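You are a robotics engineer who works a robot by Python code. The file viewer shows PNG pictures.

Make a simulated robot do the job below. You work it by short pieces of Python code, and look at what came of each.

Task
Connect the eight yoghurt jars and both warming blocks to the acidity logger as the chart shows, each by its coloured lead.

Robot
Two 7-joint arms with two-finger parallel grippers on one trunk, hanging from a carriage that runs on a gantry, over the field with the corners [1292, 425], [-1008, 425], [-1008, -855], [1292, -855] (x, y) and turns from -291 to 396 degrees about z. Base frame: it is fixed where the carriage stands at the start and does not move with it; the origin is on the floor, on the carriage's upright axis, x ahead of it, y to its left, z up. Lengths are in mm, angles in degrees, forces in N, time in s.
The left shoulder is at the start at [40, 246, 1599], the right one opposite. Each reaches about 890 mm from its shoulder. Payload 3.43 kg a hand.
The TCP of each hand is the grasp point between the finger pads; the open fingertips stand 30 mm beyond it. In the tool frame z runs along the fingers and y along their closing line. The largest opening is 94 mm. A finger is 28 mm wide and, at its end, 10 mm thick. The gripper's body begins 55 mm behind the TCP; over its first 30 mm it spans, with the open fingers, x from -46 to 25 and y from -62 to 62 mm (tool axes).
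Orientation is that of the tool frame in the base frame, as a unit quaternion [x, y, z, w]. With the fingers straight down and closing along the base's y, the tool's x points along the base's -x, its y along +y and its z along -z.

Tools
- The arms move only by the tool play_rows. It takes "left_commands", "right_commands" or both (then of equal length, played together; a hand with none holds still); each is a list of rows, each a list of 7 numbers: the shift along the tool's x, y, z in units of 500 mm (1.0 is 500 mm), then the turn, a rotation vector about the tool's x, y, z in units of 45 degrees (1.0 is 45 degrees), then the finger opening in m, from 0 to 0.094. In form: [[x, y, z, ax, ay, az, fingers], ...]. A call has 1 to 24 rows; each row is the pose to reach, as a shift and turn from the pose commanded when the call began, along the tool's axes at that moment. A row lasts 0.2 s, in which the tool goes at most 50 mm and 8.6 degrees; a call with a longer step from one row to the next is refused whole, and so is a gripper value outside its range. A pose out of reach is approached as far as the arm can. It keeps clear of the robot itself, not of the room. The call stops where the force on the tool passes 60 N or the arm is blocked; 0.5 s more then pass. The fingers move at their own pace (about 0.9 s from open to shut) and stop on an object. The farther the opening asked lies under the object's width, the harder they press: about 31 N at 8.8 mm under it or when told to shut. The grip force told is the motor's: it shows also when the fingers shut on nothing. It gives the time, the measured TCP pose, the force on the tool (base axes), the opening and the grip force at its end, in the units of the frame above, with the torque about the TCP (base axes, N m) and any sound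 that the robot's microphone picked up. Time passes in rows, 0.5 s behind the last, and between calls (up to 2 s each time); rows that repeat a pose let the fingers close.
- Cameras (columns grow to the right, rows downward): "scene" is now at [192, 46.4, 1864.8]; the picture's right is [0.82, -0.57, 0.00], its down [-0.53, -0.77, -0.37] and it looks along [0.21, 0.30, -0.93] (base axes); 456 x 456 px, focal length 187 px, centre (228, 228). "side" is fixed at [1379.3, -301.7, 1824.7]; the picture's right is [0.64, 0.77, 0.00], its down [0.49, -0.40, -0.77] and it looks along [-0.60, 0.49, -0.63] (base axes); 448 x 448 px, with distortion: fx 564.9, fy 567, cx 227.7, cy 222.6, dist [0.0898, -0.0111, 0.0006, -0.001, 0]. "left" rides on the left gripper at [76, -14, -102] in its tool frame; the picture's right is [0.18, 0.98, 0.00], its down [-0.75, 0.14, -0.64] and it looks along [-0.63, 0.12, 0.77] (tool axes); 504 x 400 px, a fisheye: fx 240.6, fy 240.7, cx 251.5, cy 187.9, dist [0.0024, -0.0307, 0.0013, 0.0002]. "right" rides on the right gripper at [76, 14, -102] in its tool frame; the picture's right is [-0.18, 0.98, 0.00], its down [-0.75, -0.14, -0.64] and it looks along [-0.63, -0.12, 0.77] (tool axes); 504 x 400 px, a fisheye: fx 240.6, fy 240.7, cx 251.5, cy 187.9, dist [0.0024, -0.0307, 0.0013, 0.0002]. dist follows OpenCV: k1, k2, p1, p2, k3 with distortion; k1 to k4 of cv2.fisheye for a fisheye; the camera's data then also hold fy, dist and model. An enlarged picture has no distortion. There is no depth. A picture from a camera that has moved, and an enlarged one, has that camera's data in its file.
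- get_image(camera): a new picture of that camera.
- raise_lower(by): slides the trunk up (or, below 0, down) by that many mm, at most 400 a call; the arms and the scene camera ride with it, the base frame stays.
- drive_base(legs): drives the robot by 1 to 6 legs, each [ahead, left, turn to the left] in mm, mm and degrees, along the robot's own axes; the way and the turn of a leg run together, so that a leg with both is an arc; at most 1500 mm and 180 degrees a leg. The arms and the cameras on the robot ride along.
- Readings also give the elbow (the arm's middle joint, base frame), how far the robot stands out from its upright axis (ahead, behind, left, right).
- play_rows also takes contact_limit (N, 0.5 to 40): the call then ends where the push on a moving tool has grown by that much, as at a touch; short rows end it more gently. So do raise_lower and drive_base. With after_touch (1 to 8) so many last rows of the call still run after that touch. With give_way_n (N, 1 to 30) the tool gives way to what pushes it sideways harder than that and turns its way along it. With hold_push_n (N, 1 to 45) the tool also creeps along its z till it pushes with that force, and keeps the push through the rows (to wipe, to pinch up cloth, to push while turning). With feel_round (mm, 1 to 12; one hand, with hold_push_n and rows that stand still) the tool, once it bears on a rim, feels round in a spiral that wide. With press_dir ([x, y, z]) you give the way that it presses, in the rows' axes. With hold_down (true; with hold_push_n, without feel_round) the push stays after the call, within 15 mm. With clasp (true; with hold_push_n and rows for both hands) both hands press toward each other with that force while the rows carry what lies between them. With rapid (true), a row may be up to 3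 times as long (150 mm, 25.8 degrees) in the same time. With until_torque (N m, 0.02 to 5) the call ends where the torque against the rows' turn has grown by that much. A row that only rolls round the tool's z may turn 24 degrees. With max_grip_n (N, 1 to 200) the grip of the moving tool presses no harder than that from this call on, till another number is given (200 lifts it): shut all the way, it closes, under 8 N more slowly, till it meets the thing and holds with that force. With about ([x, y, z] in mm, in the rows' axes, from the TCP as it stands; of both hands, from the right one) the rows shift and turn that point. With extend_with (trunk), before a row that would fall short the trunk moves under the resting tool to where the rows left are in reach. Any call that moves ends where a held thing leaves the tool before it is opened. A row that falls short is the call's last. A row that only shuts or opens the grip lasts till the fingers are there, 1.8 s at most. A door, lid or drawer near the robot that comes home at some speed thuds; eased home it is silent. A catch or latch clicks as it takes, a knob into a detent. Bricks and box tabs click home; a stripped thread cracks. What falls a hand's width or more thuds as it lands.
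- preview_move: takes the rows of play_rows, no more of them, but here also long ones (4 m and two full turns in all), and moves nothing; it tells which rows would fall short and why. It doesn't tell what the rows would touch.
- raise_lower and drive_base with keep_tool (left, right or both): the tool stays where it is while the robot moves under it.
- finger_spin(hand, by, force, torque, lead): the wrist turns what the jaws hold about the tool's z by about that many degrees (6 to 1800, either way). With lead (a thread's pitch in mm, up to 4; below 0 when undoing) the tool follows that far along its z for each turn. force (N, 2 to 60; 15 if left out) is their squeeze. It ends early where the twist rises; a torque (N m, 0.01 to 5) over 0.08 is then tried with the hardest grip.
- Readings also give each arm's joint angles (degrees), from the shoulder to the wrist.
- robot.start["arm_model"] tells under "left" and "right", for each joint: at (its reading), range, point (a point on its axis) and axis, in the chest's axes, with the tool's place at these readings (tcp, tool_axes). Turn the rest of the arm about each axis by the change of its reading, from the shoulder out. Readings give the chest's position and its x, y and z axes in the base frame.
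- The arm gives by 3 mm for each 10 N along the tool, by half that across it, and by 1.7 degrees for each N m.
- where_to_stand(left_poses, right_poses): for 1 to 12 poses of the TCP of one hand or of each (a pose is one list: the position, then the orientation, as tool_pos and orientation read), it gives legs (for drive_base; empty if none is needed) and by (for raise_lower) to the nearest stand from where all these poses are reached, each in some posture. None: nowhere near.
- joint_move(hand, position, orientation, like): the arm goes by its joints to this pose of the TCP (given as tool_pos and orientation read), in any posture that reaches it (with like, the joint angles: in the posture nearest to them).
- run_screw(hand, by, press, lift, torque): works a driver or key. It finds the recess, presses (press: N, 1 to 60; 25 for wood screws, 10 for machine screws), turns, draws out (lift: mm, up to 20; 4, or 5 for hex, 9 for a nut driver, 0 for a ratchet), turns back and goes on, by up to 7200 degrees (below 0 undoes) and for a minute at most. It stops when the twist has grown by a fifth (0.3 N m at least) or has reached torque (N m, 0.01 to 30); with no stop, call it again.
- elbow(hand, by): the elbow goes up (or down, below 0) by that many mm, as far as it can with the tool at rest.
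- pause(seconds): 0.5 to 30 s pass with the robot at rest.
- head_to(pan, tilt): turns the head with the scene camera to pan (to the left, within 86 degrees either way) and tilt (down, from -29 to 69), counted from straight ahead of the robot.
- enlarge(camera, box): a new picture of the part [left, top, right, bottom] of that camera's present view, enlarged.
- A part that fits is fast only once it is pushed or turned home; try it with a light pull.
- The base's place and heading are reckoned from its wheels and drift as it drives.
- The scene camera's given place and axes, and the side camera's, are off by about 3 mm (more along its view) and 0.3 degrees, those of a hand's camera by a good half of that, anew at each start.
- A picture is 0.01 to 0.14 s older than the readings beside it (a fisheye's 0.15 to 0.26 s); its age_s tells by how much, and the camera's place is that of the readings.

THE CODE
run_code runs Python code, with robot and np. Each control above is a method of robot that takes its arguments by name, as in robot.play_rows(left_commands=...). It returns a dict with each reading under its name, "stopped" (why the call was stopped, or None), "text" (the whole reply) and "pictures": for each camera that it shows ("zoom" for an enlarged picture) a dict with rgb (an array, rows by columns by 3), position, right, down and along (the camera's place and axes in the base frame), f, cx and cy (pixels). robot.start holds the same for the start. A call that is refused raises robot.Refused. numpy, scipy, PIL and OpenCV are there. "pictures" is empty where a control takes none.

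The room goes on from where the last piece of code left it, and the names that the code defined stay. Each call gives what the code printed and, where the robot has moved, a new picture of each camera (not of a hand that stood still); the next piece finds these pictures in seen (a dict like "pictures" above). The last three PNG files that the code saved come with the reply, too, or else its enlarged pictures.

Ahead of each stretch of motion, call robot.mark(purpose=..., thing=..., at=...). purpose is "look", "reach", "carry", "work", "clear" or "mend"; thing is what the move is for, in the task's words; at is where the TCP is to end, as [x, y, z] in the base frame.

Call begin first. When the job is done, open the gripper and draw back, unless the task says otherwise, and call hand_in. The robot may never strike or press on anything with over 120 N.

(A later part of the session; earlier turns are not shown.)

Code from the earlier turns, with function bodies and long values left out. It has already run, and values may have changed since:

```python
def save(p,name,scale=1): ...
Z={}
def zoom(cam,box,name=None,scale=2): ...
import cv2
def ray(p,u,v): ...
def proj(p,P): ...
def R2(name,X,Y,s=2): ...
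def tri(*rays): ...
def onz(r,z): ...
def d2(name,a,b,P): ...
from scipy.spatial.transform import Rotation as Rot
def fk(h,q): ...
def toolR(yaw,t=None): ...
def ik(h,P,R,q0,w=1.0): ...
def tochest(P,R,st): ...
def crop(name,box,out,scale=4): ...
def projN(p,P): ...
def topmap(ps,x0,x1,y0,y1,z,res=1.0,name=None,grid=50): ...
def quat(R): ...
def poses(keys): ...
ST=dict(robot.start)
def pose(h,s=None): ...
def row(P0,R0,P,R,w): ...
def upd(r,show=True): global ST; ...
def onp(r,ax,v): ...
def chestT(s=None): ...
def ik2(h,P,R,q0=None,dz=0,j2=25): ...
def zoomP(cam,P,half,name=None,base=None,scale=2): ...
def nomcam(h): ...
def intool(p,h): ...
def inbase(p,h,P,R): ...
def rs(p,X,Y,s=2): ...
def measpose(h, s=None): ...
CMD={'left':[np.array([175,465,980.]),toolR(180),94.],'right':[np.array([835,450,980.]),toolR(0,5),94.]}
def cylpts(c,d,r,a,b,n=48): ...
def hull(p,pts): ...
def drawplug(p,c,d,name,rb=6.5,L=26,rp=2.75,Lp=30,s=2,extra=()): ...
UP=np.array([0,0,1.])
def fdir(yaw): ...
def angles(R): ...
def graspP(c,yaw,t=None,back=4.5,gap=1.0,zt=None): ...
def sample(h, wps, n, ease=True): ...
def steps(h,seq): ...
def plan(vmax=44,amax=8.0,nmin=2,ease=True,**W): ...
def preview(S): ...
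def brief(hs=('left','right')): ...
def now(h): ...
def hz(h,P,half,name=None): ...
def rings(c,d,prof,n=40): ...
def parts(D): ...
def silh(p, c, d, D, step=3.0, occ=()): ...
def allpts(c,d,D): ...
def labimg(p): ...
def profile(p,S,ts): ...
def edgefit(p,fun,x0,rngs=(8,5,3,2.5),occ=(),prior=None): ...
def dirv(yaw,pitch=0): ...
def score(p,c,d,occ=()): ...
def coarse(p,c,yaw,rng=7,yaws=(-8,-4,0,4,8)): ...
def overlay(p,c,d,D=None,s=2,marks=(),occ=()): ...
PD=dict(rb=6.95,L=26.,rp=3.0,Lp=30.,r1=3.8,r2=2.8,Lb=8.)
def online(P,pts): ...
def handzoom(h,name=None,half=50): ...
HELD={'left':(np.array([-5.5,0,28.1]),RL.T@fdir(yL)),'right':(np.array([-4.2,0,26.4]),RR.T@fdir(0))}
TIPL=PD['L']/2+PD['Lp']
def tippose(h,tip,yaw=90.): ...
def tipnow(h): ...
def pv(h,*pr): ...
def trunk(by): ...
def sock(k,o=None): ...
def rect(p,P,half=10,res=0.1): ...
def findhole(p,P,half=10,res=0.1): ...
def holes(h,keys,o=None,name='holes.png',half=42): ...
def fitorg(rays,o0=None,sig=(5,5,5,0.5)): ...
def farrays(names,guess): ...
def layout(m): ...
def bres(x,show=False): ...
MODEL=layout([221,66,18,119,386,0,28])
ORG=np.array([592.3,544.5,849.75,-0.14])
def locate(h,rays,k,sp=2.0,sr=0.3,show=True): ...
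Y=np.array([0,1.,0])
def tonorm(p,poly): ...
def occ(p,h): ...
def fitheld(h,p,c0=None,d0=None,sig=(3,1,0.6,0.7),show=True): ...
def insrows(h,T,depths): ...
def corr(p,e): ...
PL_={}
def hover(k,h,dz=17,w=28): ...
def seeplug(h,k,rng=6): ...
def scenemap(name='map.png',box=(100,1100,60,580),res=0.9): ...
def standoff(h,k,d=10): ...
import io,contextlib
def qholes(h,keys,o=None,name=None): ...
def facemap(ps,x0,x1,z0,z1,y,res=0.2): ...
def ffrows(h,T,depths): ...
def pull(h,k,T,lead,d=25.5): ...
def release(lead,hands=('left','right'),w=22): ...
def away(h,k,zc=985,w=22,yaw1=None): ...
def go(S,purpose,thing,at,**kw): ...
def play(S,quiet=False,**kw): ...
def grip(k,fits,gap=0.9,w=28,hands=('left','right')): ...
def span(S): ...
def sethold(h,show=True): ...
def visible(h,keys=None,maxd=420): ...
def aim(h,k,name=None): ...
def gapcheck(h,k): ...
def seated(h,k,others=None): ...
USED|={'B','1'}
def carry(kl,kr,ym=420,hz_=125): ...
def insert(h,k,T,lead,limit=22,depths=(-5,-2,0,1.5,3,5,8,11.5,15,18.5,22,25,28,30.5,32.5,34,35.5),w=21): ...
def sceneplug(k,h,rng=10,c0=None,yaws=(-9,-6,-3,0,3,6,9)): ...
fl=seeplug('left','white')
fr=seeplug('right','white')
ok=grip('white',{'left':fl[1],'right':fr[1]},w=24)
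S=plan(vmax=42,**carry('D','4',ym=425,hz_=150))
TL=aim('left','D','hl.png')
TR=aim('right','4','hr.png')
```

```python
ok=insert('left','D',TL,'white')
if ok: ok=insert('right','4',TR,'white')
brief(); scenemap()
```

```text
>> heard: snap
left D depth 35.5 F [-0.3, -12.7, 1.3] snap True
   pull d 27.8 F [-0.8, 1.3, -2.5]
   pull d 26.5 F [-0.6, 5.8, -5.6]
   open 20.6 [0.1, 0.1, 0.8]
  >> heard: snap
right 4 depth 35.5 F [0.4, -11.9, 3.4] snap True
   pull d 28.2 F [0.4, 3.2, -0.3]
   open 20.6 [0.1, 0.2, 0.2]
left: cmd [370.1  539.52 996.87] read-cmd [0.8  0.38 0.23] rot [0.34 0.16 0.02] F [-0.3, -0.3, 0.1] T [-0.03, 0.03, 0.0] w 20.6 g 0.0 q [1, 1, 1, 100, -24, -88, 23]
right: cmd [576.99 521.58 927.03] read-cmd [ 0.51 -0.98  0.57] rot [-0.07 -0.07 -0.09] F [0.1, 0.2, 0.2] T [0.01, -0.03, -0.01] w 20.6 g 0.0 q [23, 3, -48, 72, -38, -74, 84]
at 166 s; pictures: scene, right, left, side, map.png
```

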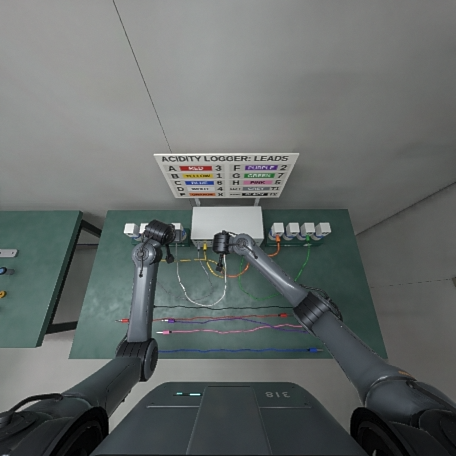

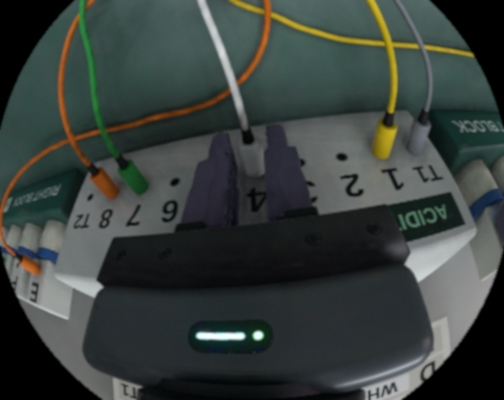

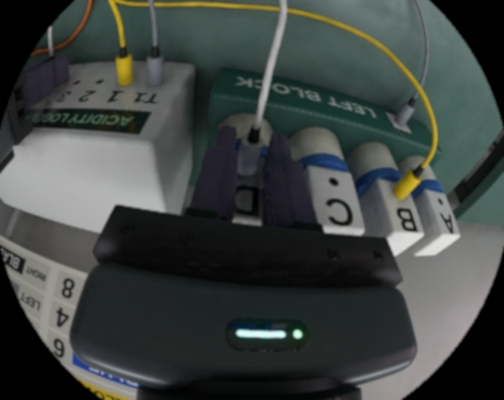

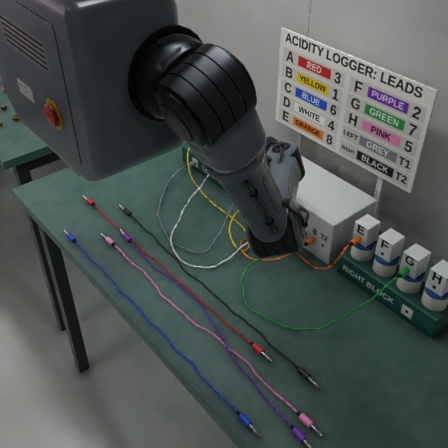

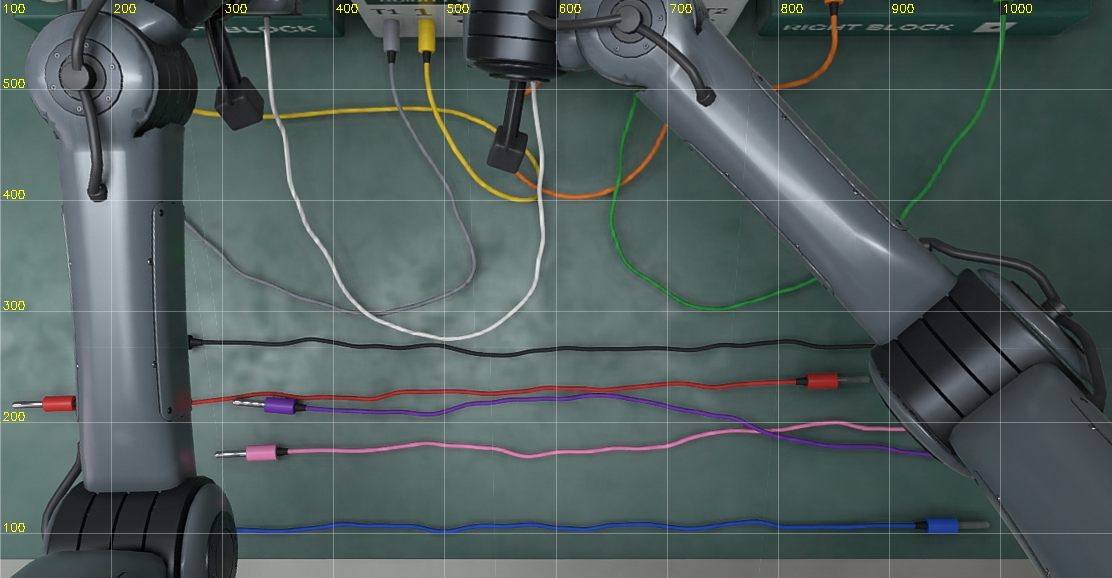

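```python
def seatedall(h,ks):
    H=qholes(h,visible(h)[:8]); ims=[]
    for k in ks:
        Tk=locate(h,H,k,sp=3,show=False); p=hz(h,Tk-15*Y,42)
        x,q=edgefit(p,lambda x:(Tk+[x[1],-13-x[0],0],Y,PD),[0,0],rngs=(8,5,3,2.5),occ=[hull(p,rings(Tk-13*Y,Y,[(13,3.6),(43,3.6)])).astype(np.float32)])
        print(k,'gap %.2f side %.2f q %.2f'%(*x,q)); ims.append(overlay(p,Tk+[x[1],-13-x[0],0],Y,s=1)[102:402,102:402])
    return np.hstack(ims)
save(np.vstack([seatedall('left',['D','B','L','1']),seatedall('right',['4','7','1','E'])]),'seat.png')
def insert(h,k,T,lead,limit=22,depths=(-5,-2,0,1.5,3,5,8,11.5,15,18.5,22,25,28,30.5,32.5,34,35.5),w=21):
    robot.mark(purpose='work',thing=f'{lead} lead into socket {k}',at=tippose(h,T+29*Y)[0].tolist())
    r=play(ffrows(h,T,depths),contact_limit=limit,quiet=True)
    dep=(tipnow(h)-T)[1]; F=ST[h+'_force']; snap='snap' in r['text']; print(h,k,'depth %.1f'%dep,'F',F,'snap',snap)
    if not snap: return False
    d=max(dep-(abs(F[1])+4.3)/2.1,25.5)
    robot.mark(purpose='work',thing=f'{lead} lead in socket {k}, light pull',at=tippose(h,T+d*Y)[0].tolist())
    play(insrows(h,T+0.2*UP,[d+2,d]),quiet=True); F=ST[h+'_force']; print('   pull d %.1f F'%d,F)
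    if F[1]<1.2:
        d-=0.9; play(insrows(h,T+0.2*UP,[d]),quiet=True); F=ST[h+'_force']; print('   pull d %.1f F'%d,F)
    if F[1]<1.2: return False
    robot.mark(purpose='clear',thing=f'{lead} lead',at=tippose(h,T+29*Y)[0].tolist())
    P,R=tippose(h,T+0.2*UP+(d+1+F[1]/3)*Y); play({h:[(P,R,0),(P,R,w)]},quiet=True)
    USED.add(k); print('   open',ST[h+'_width'],ST[h+'_force']); return ST[h+'_width']>w-2.5
PL_['black','left']=np.array([256.,270.5,180]); PL_['black','right']=np.array([936.5,265.5,-0.5])
S=plan(left=away('left','black',zc=1010,w=21),right=away('right','black',zc=995,w=21))
go(S,'reach','black lead',S['left'][-1][0])
```

```text
D gap -0.65 side 0.12 q 0.78
B gap -0.58 side -0.36 q 0.96
L gap 0.09 side -0.13 q 0.94
1 gap -0.34 side 0.03 q 0.95
4 gap -0.30 side -0.11 q 0.77
7 gap -0.44 side -0.15 q 0.92
1 gap -0.39 side -0.05 q 0.87
E gap -0.44 side 0.23 q 0.95
27 rows: every row is in reach
left: cmd [266.74 270.5  899.76] read-cmd [-0.64  2.1   0.24] rot [ 0.09  0.17 -0.24] F [0.0, 0.0, -0.5] T [-0.03, 0.02, -0.02] w 28.3 g 0.0 q [-38, 17, -4, 114, 6, -77, 98]
right: cmd [925.76 265.59 899.76] read-cmd [-0.16  1.01  0.44] rot [0.01 0.18 0.39] F [0.0, 0.3, 0.0] T [-0.02, 0.01, -0.01] w 28.2 g 0.1 q [-37, 23, -3, 114, -22, -77, 128]
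at 172 s; pictures: scene, right, left, side, seat.png
```

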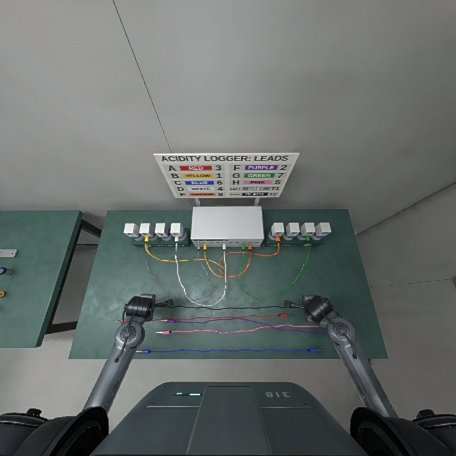

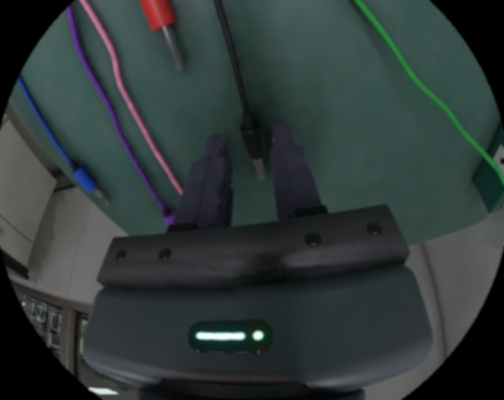

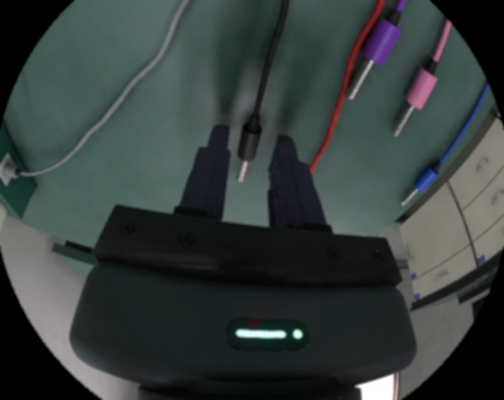

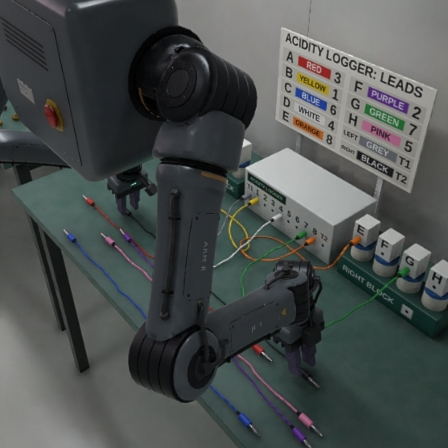

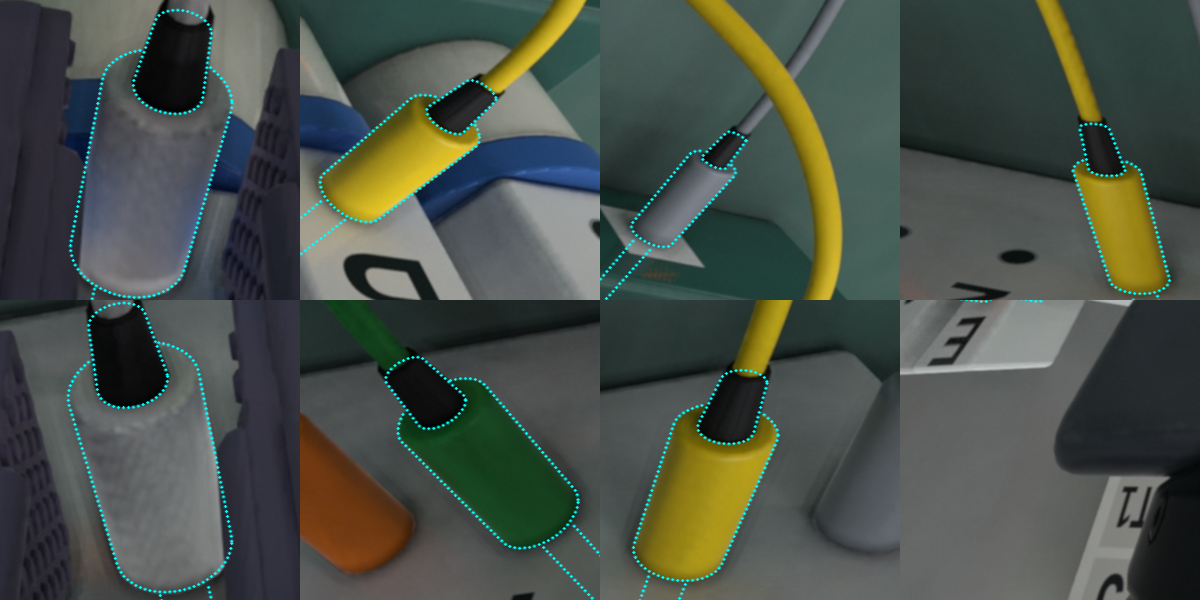

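```python
fl=seeplug('left','black'); fr=seeplug('right','black'); save(np.hstack([fl[2],fr[2]]),'fit.png')
```

```text
left black fixed z [254.15 270.88 179.52] 0.80 free z [254.09 270.87 856.44 179.54] 0.82
right black fixed z [937.61 266.43  -1.01] 0.91 free z [938.8  266.3  855.28  -0.94] 0.91
at 172 s; pictures: fit.png
```

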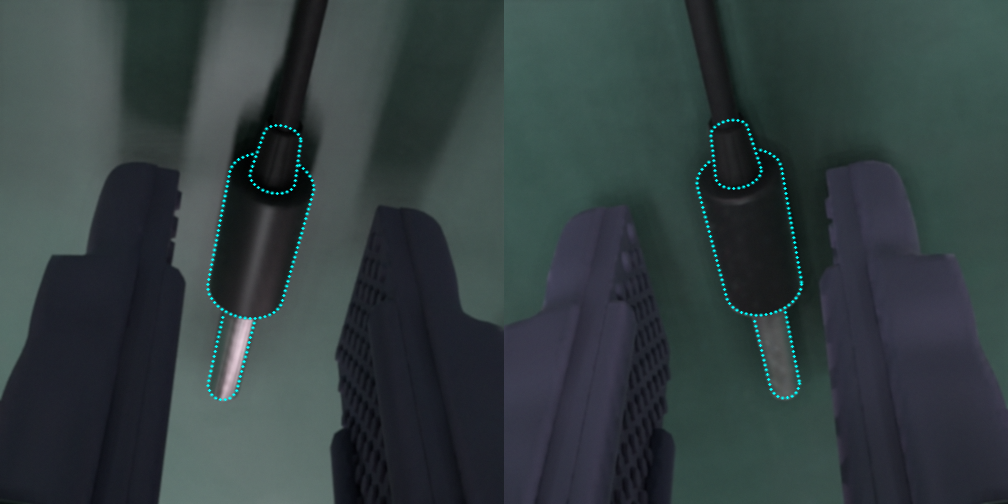

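```python
ROLL={'left':0.,'right':0.}
def Ry(a): return Rot.from_euler('y',a,degrees=True).as_matrix()
def tippose(h,tip,yaw=90.):
    c,d=HELD[h]; t=np.degrees(np.arctan2(d[2],-d[0])); R=Ry(ROLL[h])@toolR(yaw,t)
    return np.array(tip,float)-R@(c+TIPL*d),R
def ffrows(h,T,depths):
    up=Ry(ROLL[h]*0.6)@UP
    return {h:[(*tippose(h,T+d*Y+np.interp(d,[2,8,20,35],[0,0.5,1.0,1.7])*up),0) for d in depths]}
fl[1][:3]=[253.9,270.9,856.2]; fr[1][:3]=[937.9,266.4,856.2]
ok=grip('black',{'left':fl[1],'right':fr[1]},w=25)
ROLL['right']=28.
W=carry('T2','R',ym=420,hz_=135); P,R=standoff('right','R'); P0,R0,_=CMD['right']
W['right']=[(0.1,P0+[-4,2,26],R0,0),(0.3,[945,310,950],toolR(20),0),(0.62,[995,400,955],Ry(14)@toolR(68),0),(0.87,P+[5,-22,12],R,0),(1,P,R,0)]
S=plan(vmax=42,**W); print(span(S).round())
if ok: go(S,'carry','black lead',S['left'][-1][0])
```

```text
down [[-0.6, 0.1, 0.0], [-0.1, -0.7, 0.3]]
left: cmd [264.64 270.81 882.36] read-cmd [ 1.06  1.29 -0.56] rot [ 0.04  0.17 -0.24] F [0.5, -0.1, 0.5] T [0.01, -0.02, -0.02] w 12.7 g 31.3 q [-37, 16, -5, 111, 6, -75, 97]
right: cmd [927.16 266.58 882.36] read-cmd [0.14 0.82 1.14] rot [-0.03  0.18  0.13] F [-1.0, -0.8, -0.2] T [-0.02, 0.0, -0.01] w 12.5 g 31.1 q [-36, 25, -6, 111, -20, -74, 128]
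left held fit [ 0.15 -0.87 21.03] pitch off 5.6 height off 4.6 -> tip [-43.05   0.    34.86]
right held fit [-5.33 -0.07 28.01] pitch off -0.6 height off 0.3 -> tip [-46.55  -0.    37.13]
[639. 637. 635. 633. 631. 627. 617. 603. 587. 569. 551. 531. 508. 483. 457. 431. 406. 381. 355. 329. 306. 287. 273. 266. 262. 259. 256. 254. 252.]
28 rows: every row is in reach
left: cmd [726.3  484.02 925.2 ] read-cmd [ 0.5   0.08 -0.8 ] rot [0.34 0.31 0.2 ] F [-0.3, 0.1, 0.0] T [-0.01, 0.04, -0.02] w 12.7 g 30.9 q [24, -9, -58, 62, -19, -76, 76]
right: cmd [990.11 480.9  901.27] read-cmd [-0.31  0.5   0.93] rot [-0.14 -0.01 -0.07] F [0.0, 0.6, 0.2] T [-0.02, -0.01, -0.01] w 12.5 g 30.8 q [6, 43, -14, 67, -64, -10, 69]
at 184 s; pictures: scene, right, left, side, held.png
```

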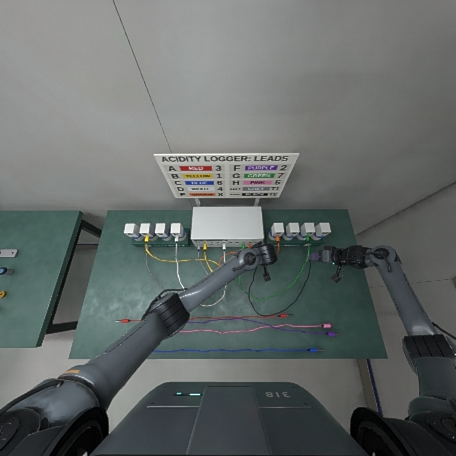

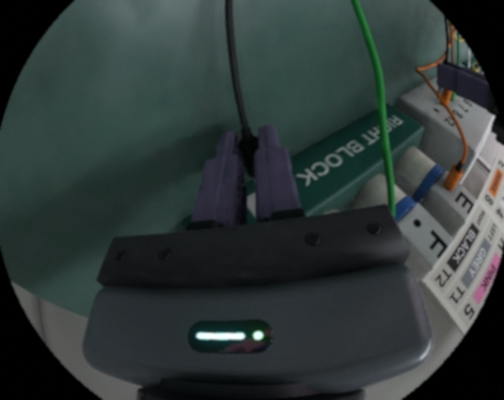

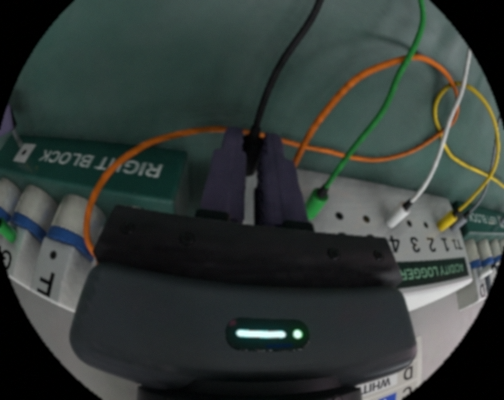

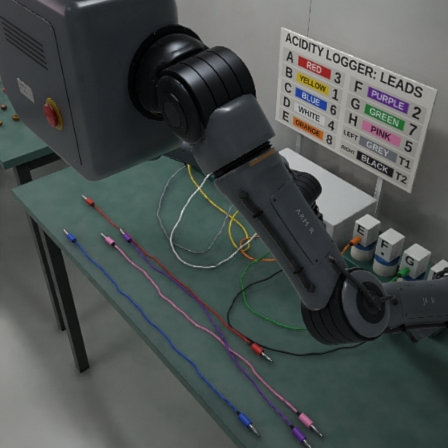

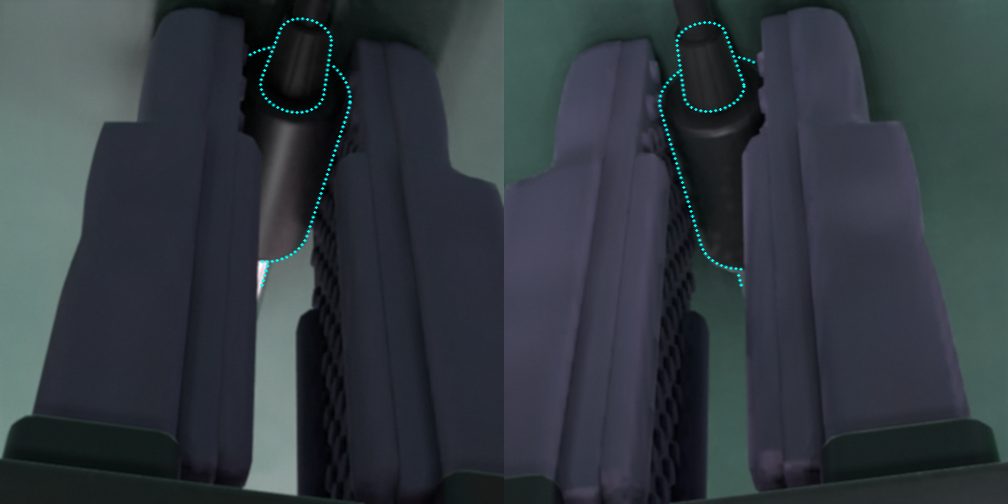

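```python
def gray(im): return cv2.cvtColor(im,cv2.COLOR_RGB2GRAY).astype(np.float32)
LM={}
def addlm(name,key,dx,dz,refs,Tref,hw=11,hh=11,res=0.2):
    MODEL[name]=MODEL[key]+[dx,0,dz]; USED.add(name); P=Tref+Rot.from_euler('z',ORG[3],degrees=True).apply([dx,0,dz])
    m=[min(*(proj(p,P)),*(p['rgb'].shape[0]-proj(p,P))) for p in refs]; p=refs[int(np.argmax(m))]
    LM[name]=(gray(facemap([p],P[0]-hw,P[0]+hw,P[2]-hh,P[2]+hh,P[1],res)),hw,hh,res)
def findlm(h,name,o=None,rng=6):
    T,hw,hh,res=LM[name]; P=sock(name,o); p=hz(h,P,45)
    im=facemap([p],P[0]-hw-rng,P[0]+hw+rng,P[2]-hh-rng,P[2]+hh+rng,P[1],res); g=gray(im)
    cc=cv2.matchTemplate(g,T,cv2.TM_CCOEFF_NORMED); j,i=np.unravel_index(cc.argmax(),cc.shape); q=cc.max()
    if 0<i<cc.shape[1]-1 and 0<j<cc.shape[0]-1:
        sub=lambda a,b,c:0.5*(a-c)/(a-2*b+c)
        di,dj=sub(*cc[j,i-1:i+2]),sub(*cc[j-1:j+2,i])
    else: di=dj=0;q=0
    Q=P+[(i+di)*res-rng,0,rng-(j+dj)*res]
    return Q,q,ray(p,*proj(p,Q)),im
def lmrays(h,names,o=None,qmin=0.85,out='lm.png'):
    H={}; ims=[]
    for n in names:
        Q,q,r,im=findlm(h,n,o); print('  ',n,'off',Q-sock(n,o),'q %.2f'%q); im=cv2.resize(im,(170,170)); T=cv2.resize(LM[n][0],(170,170)).astype(np.uint8); ims.append(np.vstack([im,np.dstack([T]*3)]))
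        if q>qmin: H[n]=r
    if out: save(np.hstack(ims),out)
    return H
for i,dx in enumerate((-46,-66,-88,-110,-135,-160)): addlm(f'r{i}','R',dx,0,Z['rblock_ref'],Z['rblock_T'])
H=lmrays('right',[f'r{i}' for i in range(6)]); H.update(qholes('right',['F']))
TR=locate('right',H,'R'); im2=sethold('right'); print('   err',TR-tipnow('right'))
H=qholes('left',visible('left')[:8],name='hl.png'); H.pop('T2',None); H.update(lmrays('left',['r5','r4','r3'],out=None)); TL=locate('left',H,'T2')
im1=sethold('left'); print('   err',TL-tipnow('left')); save(np.hstack([im1,im2]),'held.png')
```

```text
r0 off [-0.39  0.    0.85] q 0.99
   r1 off [-0.36  0.    0.8 ] q 0.99
   r2 off [-0.32  0.    0.78] q 0.99
   r3 off [-0.3   0.    0.82] q 0.99
   r4 off [-0.21  0.    0.74] q 0.84
   r5 off [-0.24  0.    0.86] q 0.66
right R at [977.5  544.31 878.16] shift [-0.8   0.75  0.41] sd [0.26 0.52 0.37] rot [ 0.1  -0.02  0.09] res {'r0': 0.05, 'r1': 0.02, 'r2': 0.0, 'r3': 0.08, 'F': 0.05}
right held fit [-6.29 -0.04 28.69] pitch off 0.4 height off -0.4 -> tip [-47.07  -0.    37.49]
   err [0.01 9.57 0.63]
   r5 off [-0.49  0.    2.49] q 0.99
   r4 off [-0.57  0.    2.51] q 0.73
   r3 off [-0.59  0.    2.54] q 0.99
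left T2 at [726.56 543.8  901.82] shift [-0.74 -0.37  2.07] sd [0.15 0.11 0.09] rot [-0.03 -0.23  0.05] res {'6': 0.03, 'F': 0.17, '5': 0.07, '3': 0.07, '2': 0.04, 'R': 0.28, 'r5': 0.24, 'r3': 0.11}
left held fit [-3.65 -0.06 27.74] pitch off -0.0 height off 0.1 -> tip [-44.71   0.    36.82]
   err [0.26 8.39 3.34]
at 184 s; pictures: lm.png, hl.png, held.png
```

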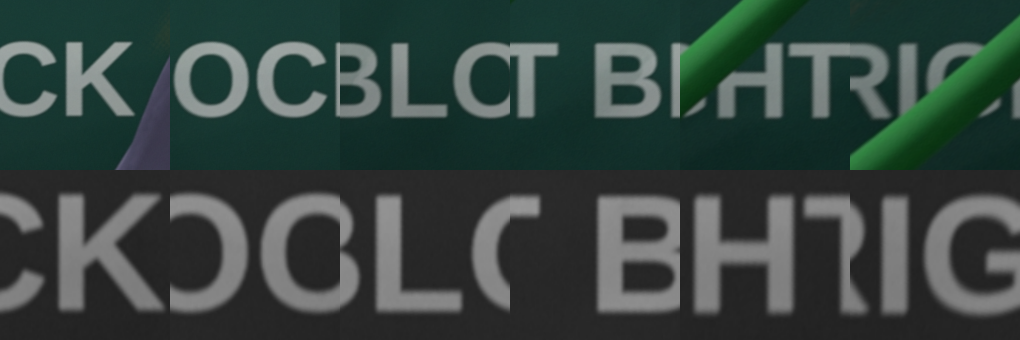

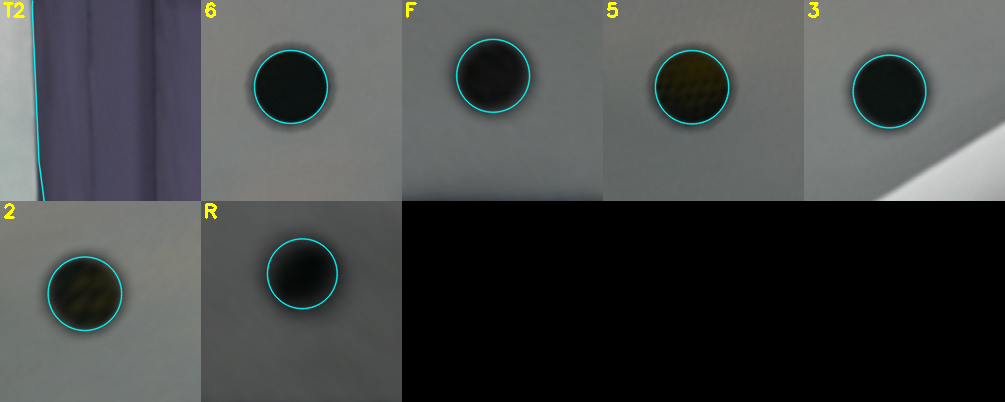

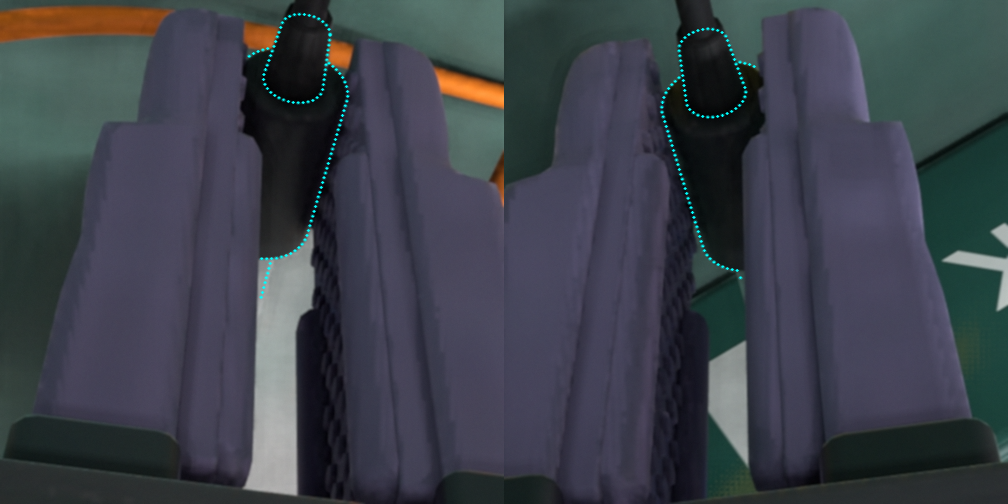

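```python
ok=insert('left','T2',TL,'black',depths=(-6.5,-4,-2,0,1.5,3,5,8,11.5,15,18.5,22,25,28,30.5,32.5,34,35.5))
if ok: ok=insert('right','R',TR,'black')
brief()
```

```text
>> heard: snap
left T2 depth 35.5 F [-1.6, -9.9, -1.4] snap True
   pull d 28.7 F [1.2, 1.2, -4.5]
   open 20.4 [-1.1, 0.0, 0.4]
  >> heard: snap
right R depth 35.5 F [-1.6, -9.2, 3.3] snap True
   pull d 29.1 F [0.8, -0.6, -0.2]
   pull d 28.2 F [0.0, 3.9, -3.4]
   open 20.6 [-0.1, -0.4, -0.3]
left: cmd [726.56 522.55 928.73] read-cmd [ 0.74  0.35 -0.23] rot [0.1  0.08 0.01] F [-0.4, 0.4, -0.2] T [0.02, 0.01, -0.01] w 20.4 g 0.1 q [28, -12, -54, 55, -19, -73, 73]
right: cmd [990.12 520.94 902.1 ] read-cmd [-0.62  0.16  0.6 ] rot [-0.02  0.05  0.07] F [-0.1, -0.4, -0.3] T [0.0, 0.0, 0.01] w 20.6 g 0.0 q [16, 41, -18, 57, -66, -11, 66]
at 195 s; pictures: scene, right, left, side
```

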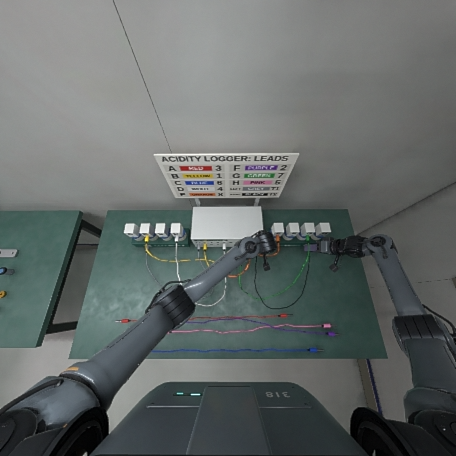

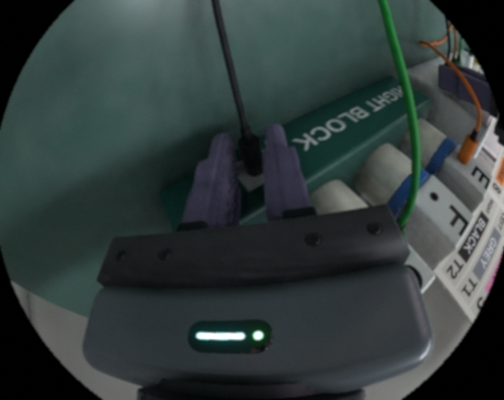

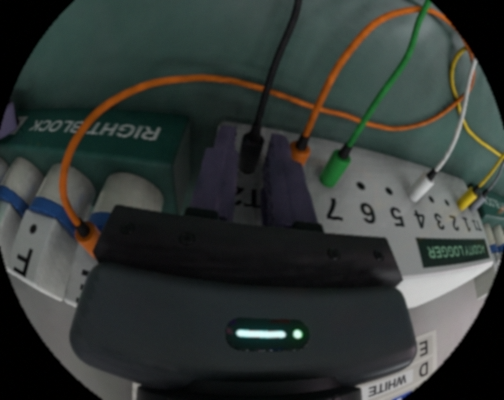

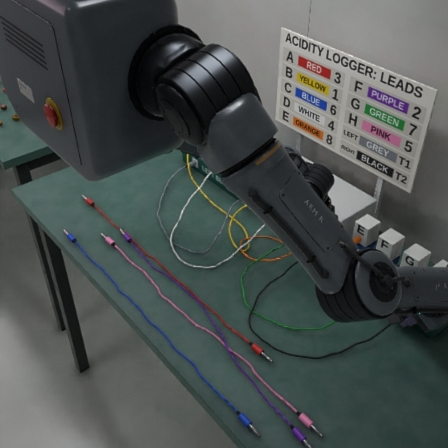

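```python
def seatH(h,H,k):
    Tk=locate(h,H,k,sp=3,show=False); p=hz(h,Tk-15*Y,42)
    x,q=edgefit(p,lambda x:(Tk+[x[1],-13-x[0],0],Y,PD),[0,0],rngs=(8,5,3,2.5),occ=[hull(p,rings(Tk-13*Y,Y,[(13,3.6),(43,3.6)])).astype(np.float32)])
    print(k,'gap %.2f side %.2f q %.2f'%(*x,q)); return overlay(p,Tk+[x[1],-13-x[0],0],Y,s=1)
with contextlib.redirect_stdout(io.StringIO()): H=lmrays('right',[f'r{i}' for i in range(6)],out=None); H.update(qholes('right',['F']))
H2=qholes('left',visible('left')[:8])
save(np.hstack([seatH('right',H,'R'),seatH('left',H2,'T2'),seatH('left',H2,'G')]),'seat.png')
ROLL['right']=0.
PL_['red','left']=np.array([151.5,217,181.5]); PL_['red','right']=np.array([831.5,236,1.3])
P,R,_=CMD['right']; Ph,Rh,wh=hover('red','right')
Wr=[(0.13,P-30*R[:,2]+[0,-6,0],R,21),(0.4,[1005,420,975],Ry(12)@toolR(70),28),(0.8,[870,265,955],toolR(10),28),(1,Ph,Rh,28)]
S=plan(left=away('left','red',zc=1000,w=21),right=Wr); print(len(S['left']),preview(S))
```

```text
R gap -0.35 side -0.15 q 0.84
T2 gap -0.24 side 0.09 q 0.80
G gap 0.38 side -0.83 q 0.88
30 every row is in reach
at 195 s; pictures: scene, side, seat.png
```

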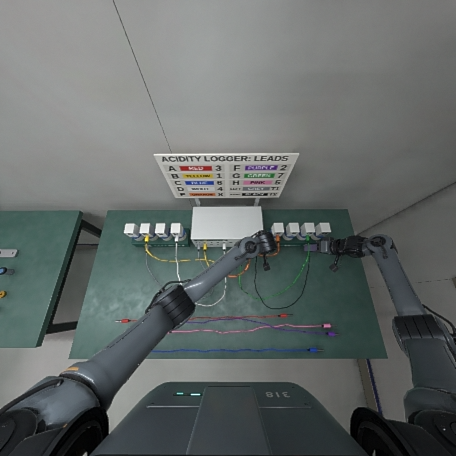

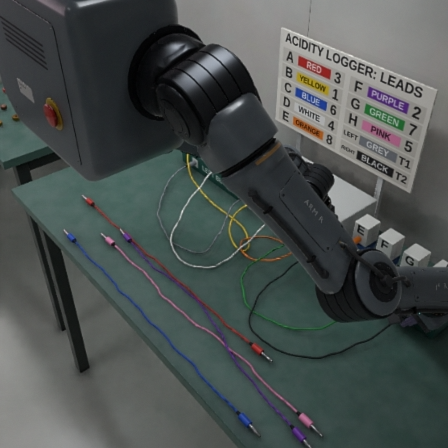

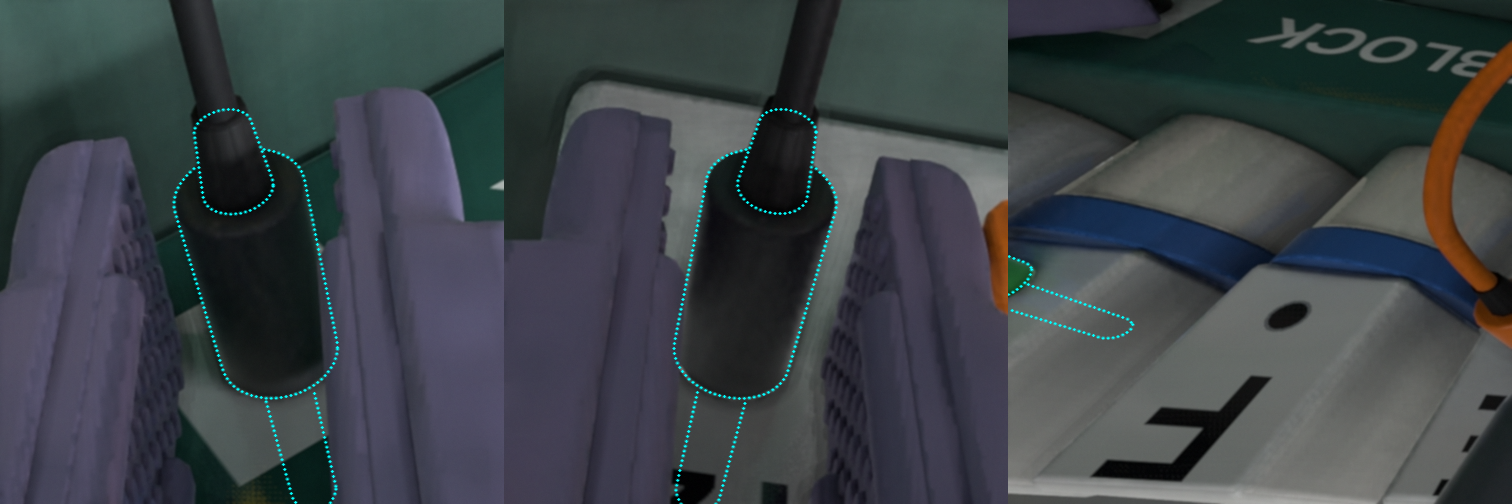

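```python
go(S,'reach','red lead',S['left'][-1][0])
```

```text
30 rows: every row is in reach
  >> right hand out of reach, approached as far as the arm can: row 6 (row 6: joint 5, 7 at its end (1 is at the shoulder); short by 20.0 mm and 5.0 degrees)
  cmd reset left 1.6
  cmd reset right 2.9
left: cmd [285.63 282.28 965.46] read-cmd [-0.73  1.42 -0.06] rot [0. 0. 0.] F [0.9, -0.3, 0.2] T [-0.05, -0.02, -0.02] w 28.5 g 0.0 q [-40, 19, -4, 126, 0, -84, 92]
right: cmd [905.21 292.6  963.01] read-cmd [ 1.79 -1.9  -1.31] rot [0. 0. 0.] F [-0.2, 0.8, 1.0] T [-0.03, -0.02, 0.03] w 28.5 g 0.0 q [-25, 33, -5, 121, -83, -73, 172]
at 200 s; pictures: scene, right, left, side
```

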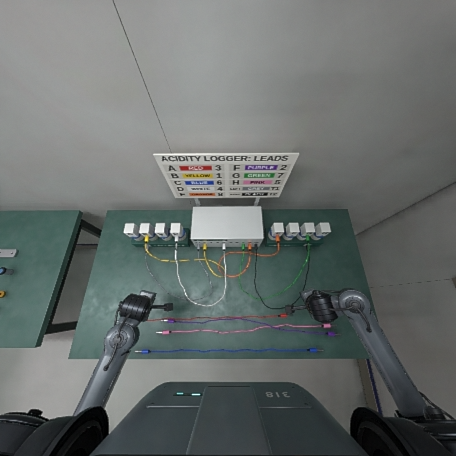

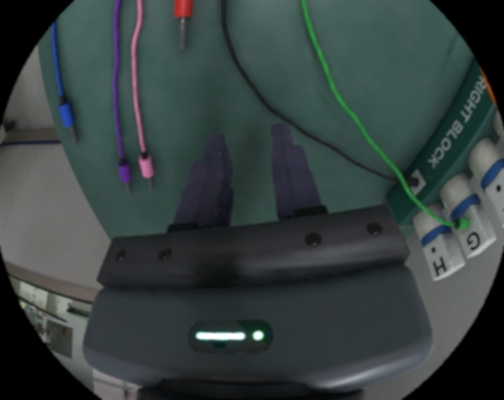

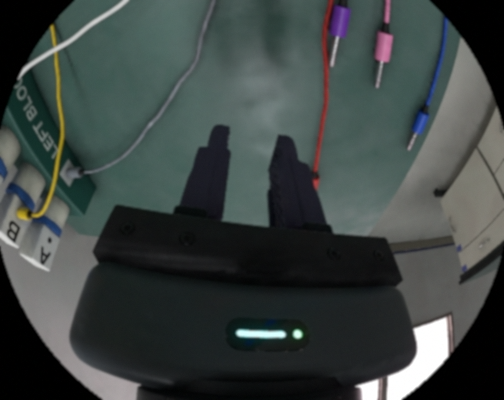

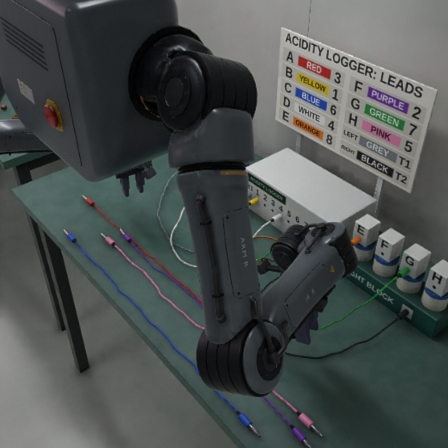

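```python
fl=seeplug('left','red'); fr=seeplug('right','red'); save(np.hstack([fl[2],fr[2]]),'fit.png')
scenemap()
p0=robot.get_image(camera='scene')['pictures']['scene']; u,v=proj(p0,[335,215,855]); a=zoom('scene',[u-38,v-38,u+38,v+38])
u,v=proj(seen['side'],[335,212,862]); b=zoom('side',[u-37,v-37,u+38,v+38])
save(np.hstack([a['rgb'][114:342,114:342],b['rgb'][110:338,110:338]]),'pp.png',2.5)
```

```text
left red fixed z [154.55 213.83 184.37] 0.86 free z [164.28 216.96 865.9  183.58] 0.89
right red fixed z [832.44 236.05   3.31] 0.99 free z [832.63 235.86 855.4    3.31] 0.99
at 200 s; pictures: fit.png, map.png, pp.png
```

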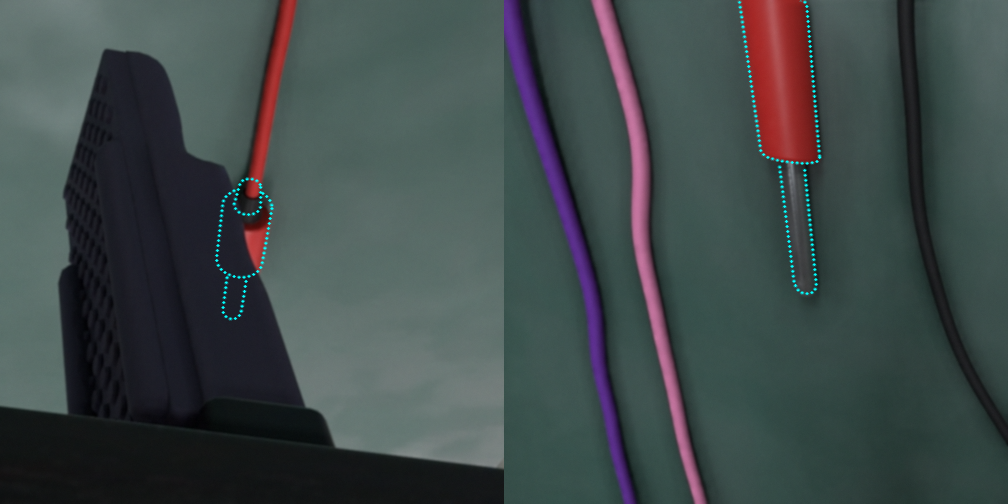

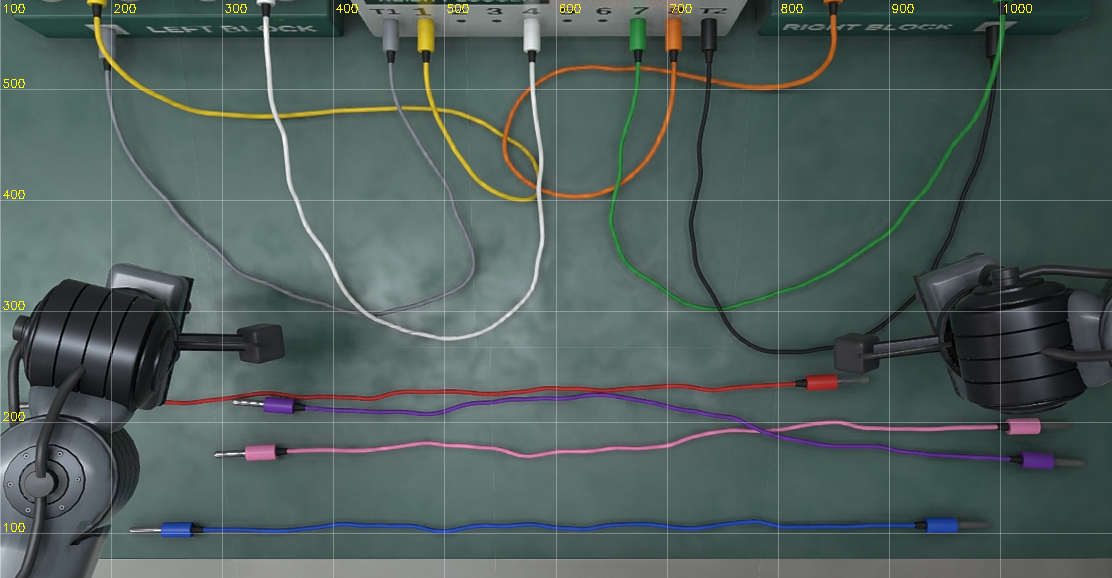

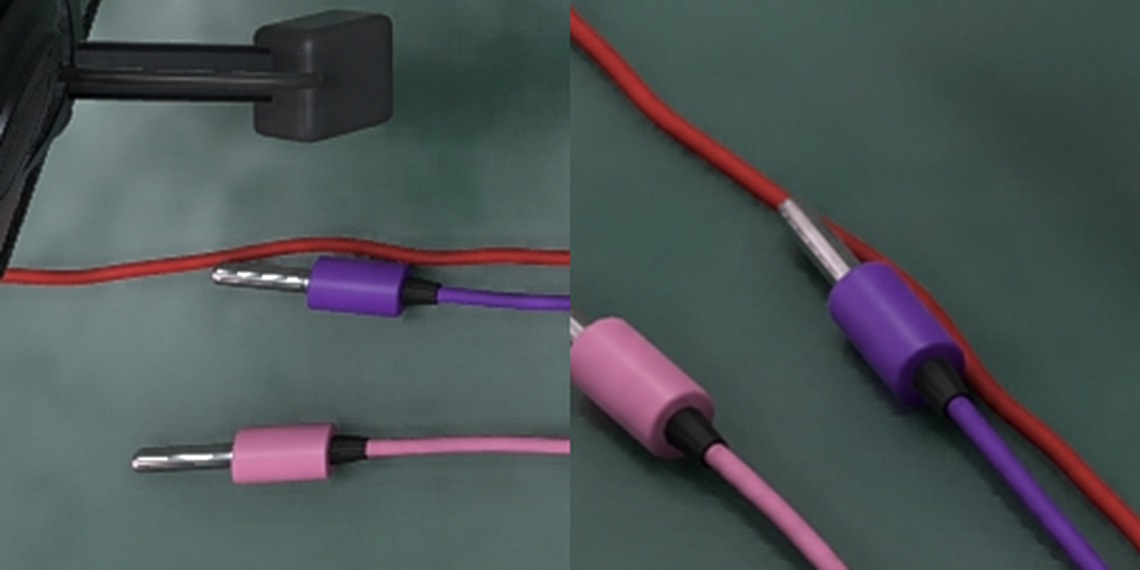

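```python
PL_['red','right']=np.array([832.3,236,3.])
Ph,Rh,wh=hover('red','right'); Pj=Ph+[8,6,50]
c,Rc=chestT(); q=ik('right',Rc.T@(Pj-c),Rc.T@Rh,np.array([-30,20,-25,118,25,-85,90.]))[0]; print(q)
robot.mark(purpose='reach',thing='red lead',at=Ph.tolist())
r=upd(robot.joint_move(hand='right',position=Pj.tolist(),orientation=quat(Rh),like=q.tolist()),False); CMD['right']=[Pj,Rh,28]; print(r['stopped']); brief()
Pl,Rl,_=hover('red','left')
S=plan(nmin=7,left=[(0.65,Pl+[20,8,45],Rl,26),(1,Pl,Rl,26)],right=[(1,Ph,Rh,26)])
go(S,'reach','red lead',Pl)
```

```text
[-20.85  41.04 -51.82 124.11  45.35 -89.24 103.08]
None
left: cmd [285.63 282.28 965.46] read-cmd [-0.53  1.12 -0.26] rot [ 0.09 -0.13 -0.13] F [0.6, -0.1, 0.0] T [-0.01, 0.03, 0.0] w 28.5 g 0.0 q [-40, 19, -4, 126, 0, -84, 92]
right: cmd [829.58 241.44 949.76] read-cmd [ 1.42 -0.24  0.44] rot [0.01 0.28 0.11] F [-0.1, 0.1, 0.2] T [0.01, -0.01, 0.0] w 28.5 g 0.2 q [-22, 41, -51, 124, 46, -89, 102]
7 rows: every row is in reach
left: cmd [162.23 217.28 899.76] read-cmd [-1.13  0.12 -0.26] rot [0.28 0.18 0.08] F [-0.1, 0.6, -0.2] T [-0.03, 0.02, 0.0] w 26.1 g 0.2 q [-39, -5, 29, 112, -10, -70, 76]
right: cmd [821.58 235.44 899.76] read-cmd [ 0.42 -0.74  0.74] rot [-0.21  0.16  0.09] F [-0.3, -0.3, -0.6] T [-0.02, 0.0, -0.02] w 26.6 g 0.0 q [-26, 32, -45, 114, 44, -81, 97]
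at 205 s; pictures: scene, right, left, side
```

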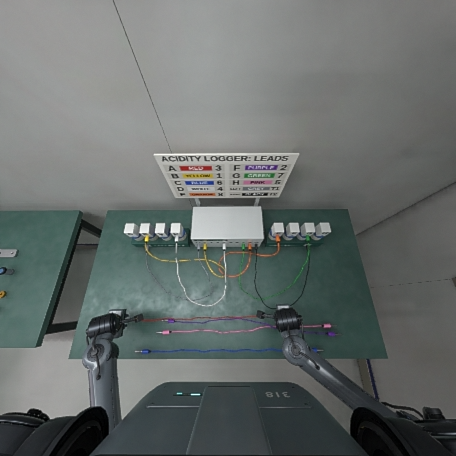

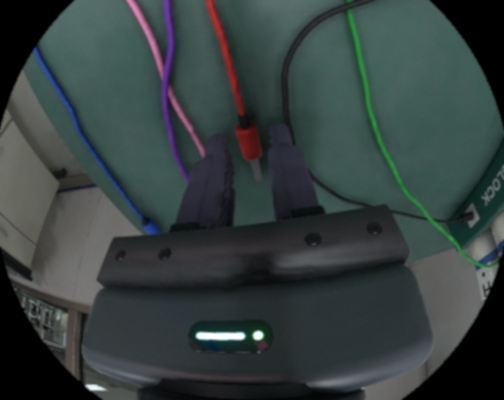

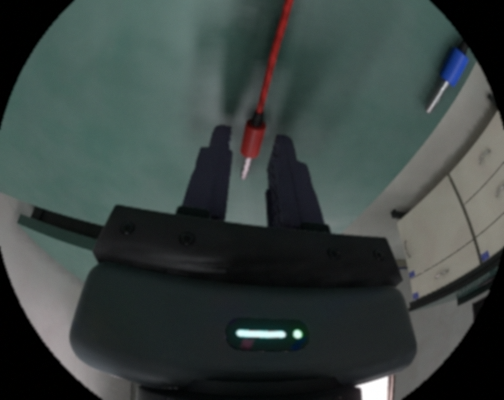

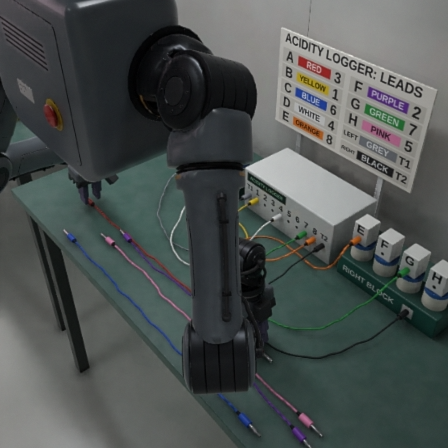

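```python
fl=seeplug('left','red'); fr=seeplug('right','red'); save(np.hstack([fl[2],fr[2]]),'fit.png')
```

```text
left red fixed z [153.41 215.49 181.18] 0.77 free z [152.46 215.32 855.35 181.24] 0.81
right red fixed z [833.6  234.26   3.24] 0.96 free z [833.5  234.27 856.62   3.25] 0.96
at 205 s; pictures: fit.png
```

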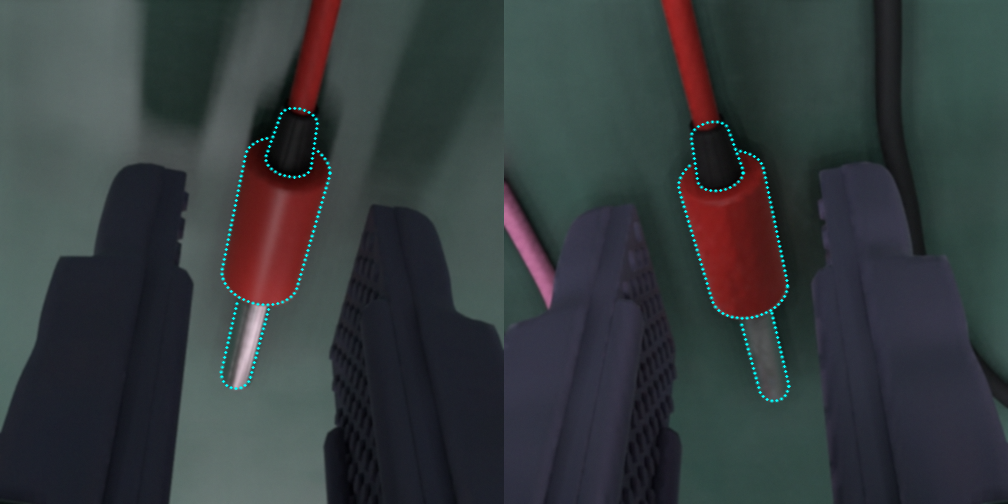

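```python
fl[1][:3]=[152.9,215.4,855.9]
ok=grip('red',{'left':fl[1],'right':fr[1]},w=23)
W=carry('A','3',ym=410,hz_=130)
W['left'][0]=(0.1,CMD['left'][0]+[4,22,18],CMD['left'][1],0); W['right'][0]=(0.1,CMD['right'][0]+[-4,8,24],CMD['right'][1],0)
S=plan(vmax=42,**W); print(span(S).round())
if ok: go(S,'carry','red lead',S['left'][-1][0])
```

```text
down [[0.7, -0.4, 2.8], [-0.2, -0.2, 0.3]]
left: cmd [163.63 215.63 882.06] read-cmd [-2.73  0.07  0.24] rot [ 0.36  0.18 -0.01] F [1.0, -1.5, 3.4] T [-0.04, -0.02, 0.04] w 12.4 g 31.0 q [-39, -4, 27, 109, -8, -68, 76]
right: cmd [822.78 233.66 882.77] read-cmd [ 1.22 -0.16 -0.17] rot [-0.21  0.16 -0.16] F [0.2, -0.3, 0.4] T [-0.02, -0.02, 0.05] w 12.6 g 30.6 q [-28, 28, -42, 111, 41, -78, 95]
left held fit [-4.51 -0.2  26.88] pitch off -0.1 height off 1.1 -> tip [-46.15  -0.    36.76]
right held fit [-5.15  0.01 27.78] pitch off -1.0 height off 0.6 -> tip [-46.53   0.    37.03]
[639. 638. 636. 634. 631. 625. 616. 603. 588. 573. 558. 540. 521. 501. 482. 464. 448. 433. 418. 404. 393. 386. 382. 381. 380. 380. 381. 381.]
27 rows: every row is in reach
left: cmd [172.35 499.94 995.41] read-cmd [-1.95  0.06  0.49] rot [0.18 0.13 0.34] F [0.1, 0.4, -0.1] T [0.01, 0.0, 0.0] w 12.4 g 31.0 q [7, -5, 43, 97, -47, -90, 4]
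right: cmd [546.6 482.  926.3] read-cmd [ 1.  -0.1  0.1] rot [0.18 0.16 0.02] F [-0.4, 0.1, -0.2] T [-0.01, 0.02, 0.03] w 12.6 g 31.5 q [12, -2, -50, 78, 5, -79, 45]
at 214 s; pictures: scene, right, left, side, held.png
```

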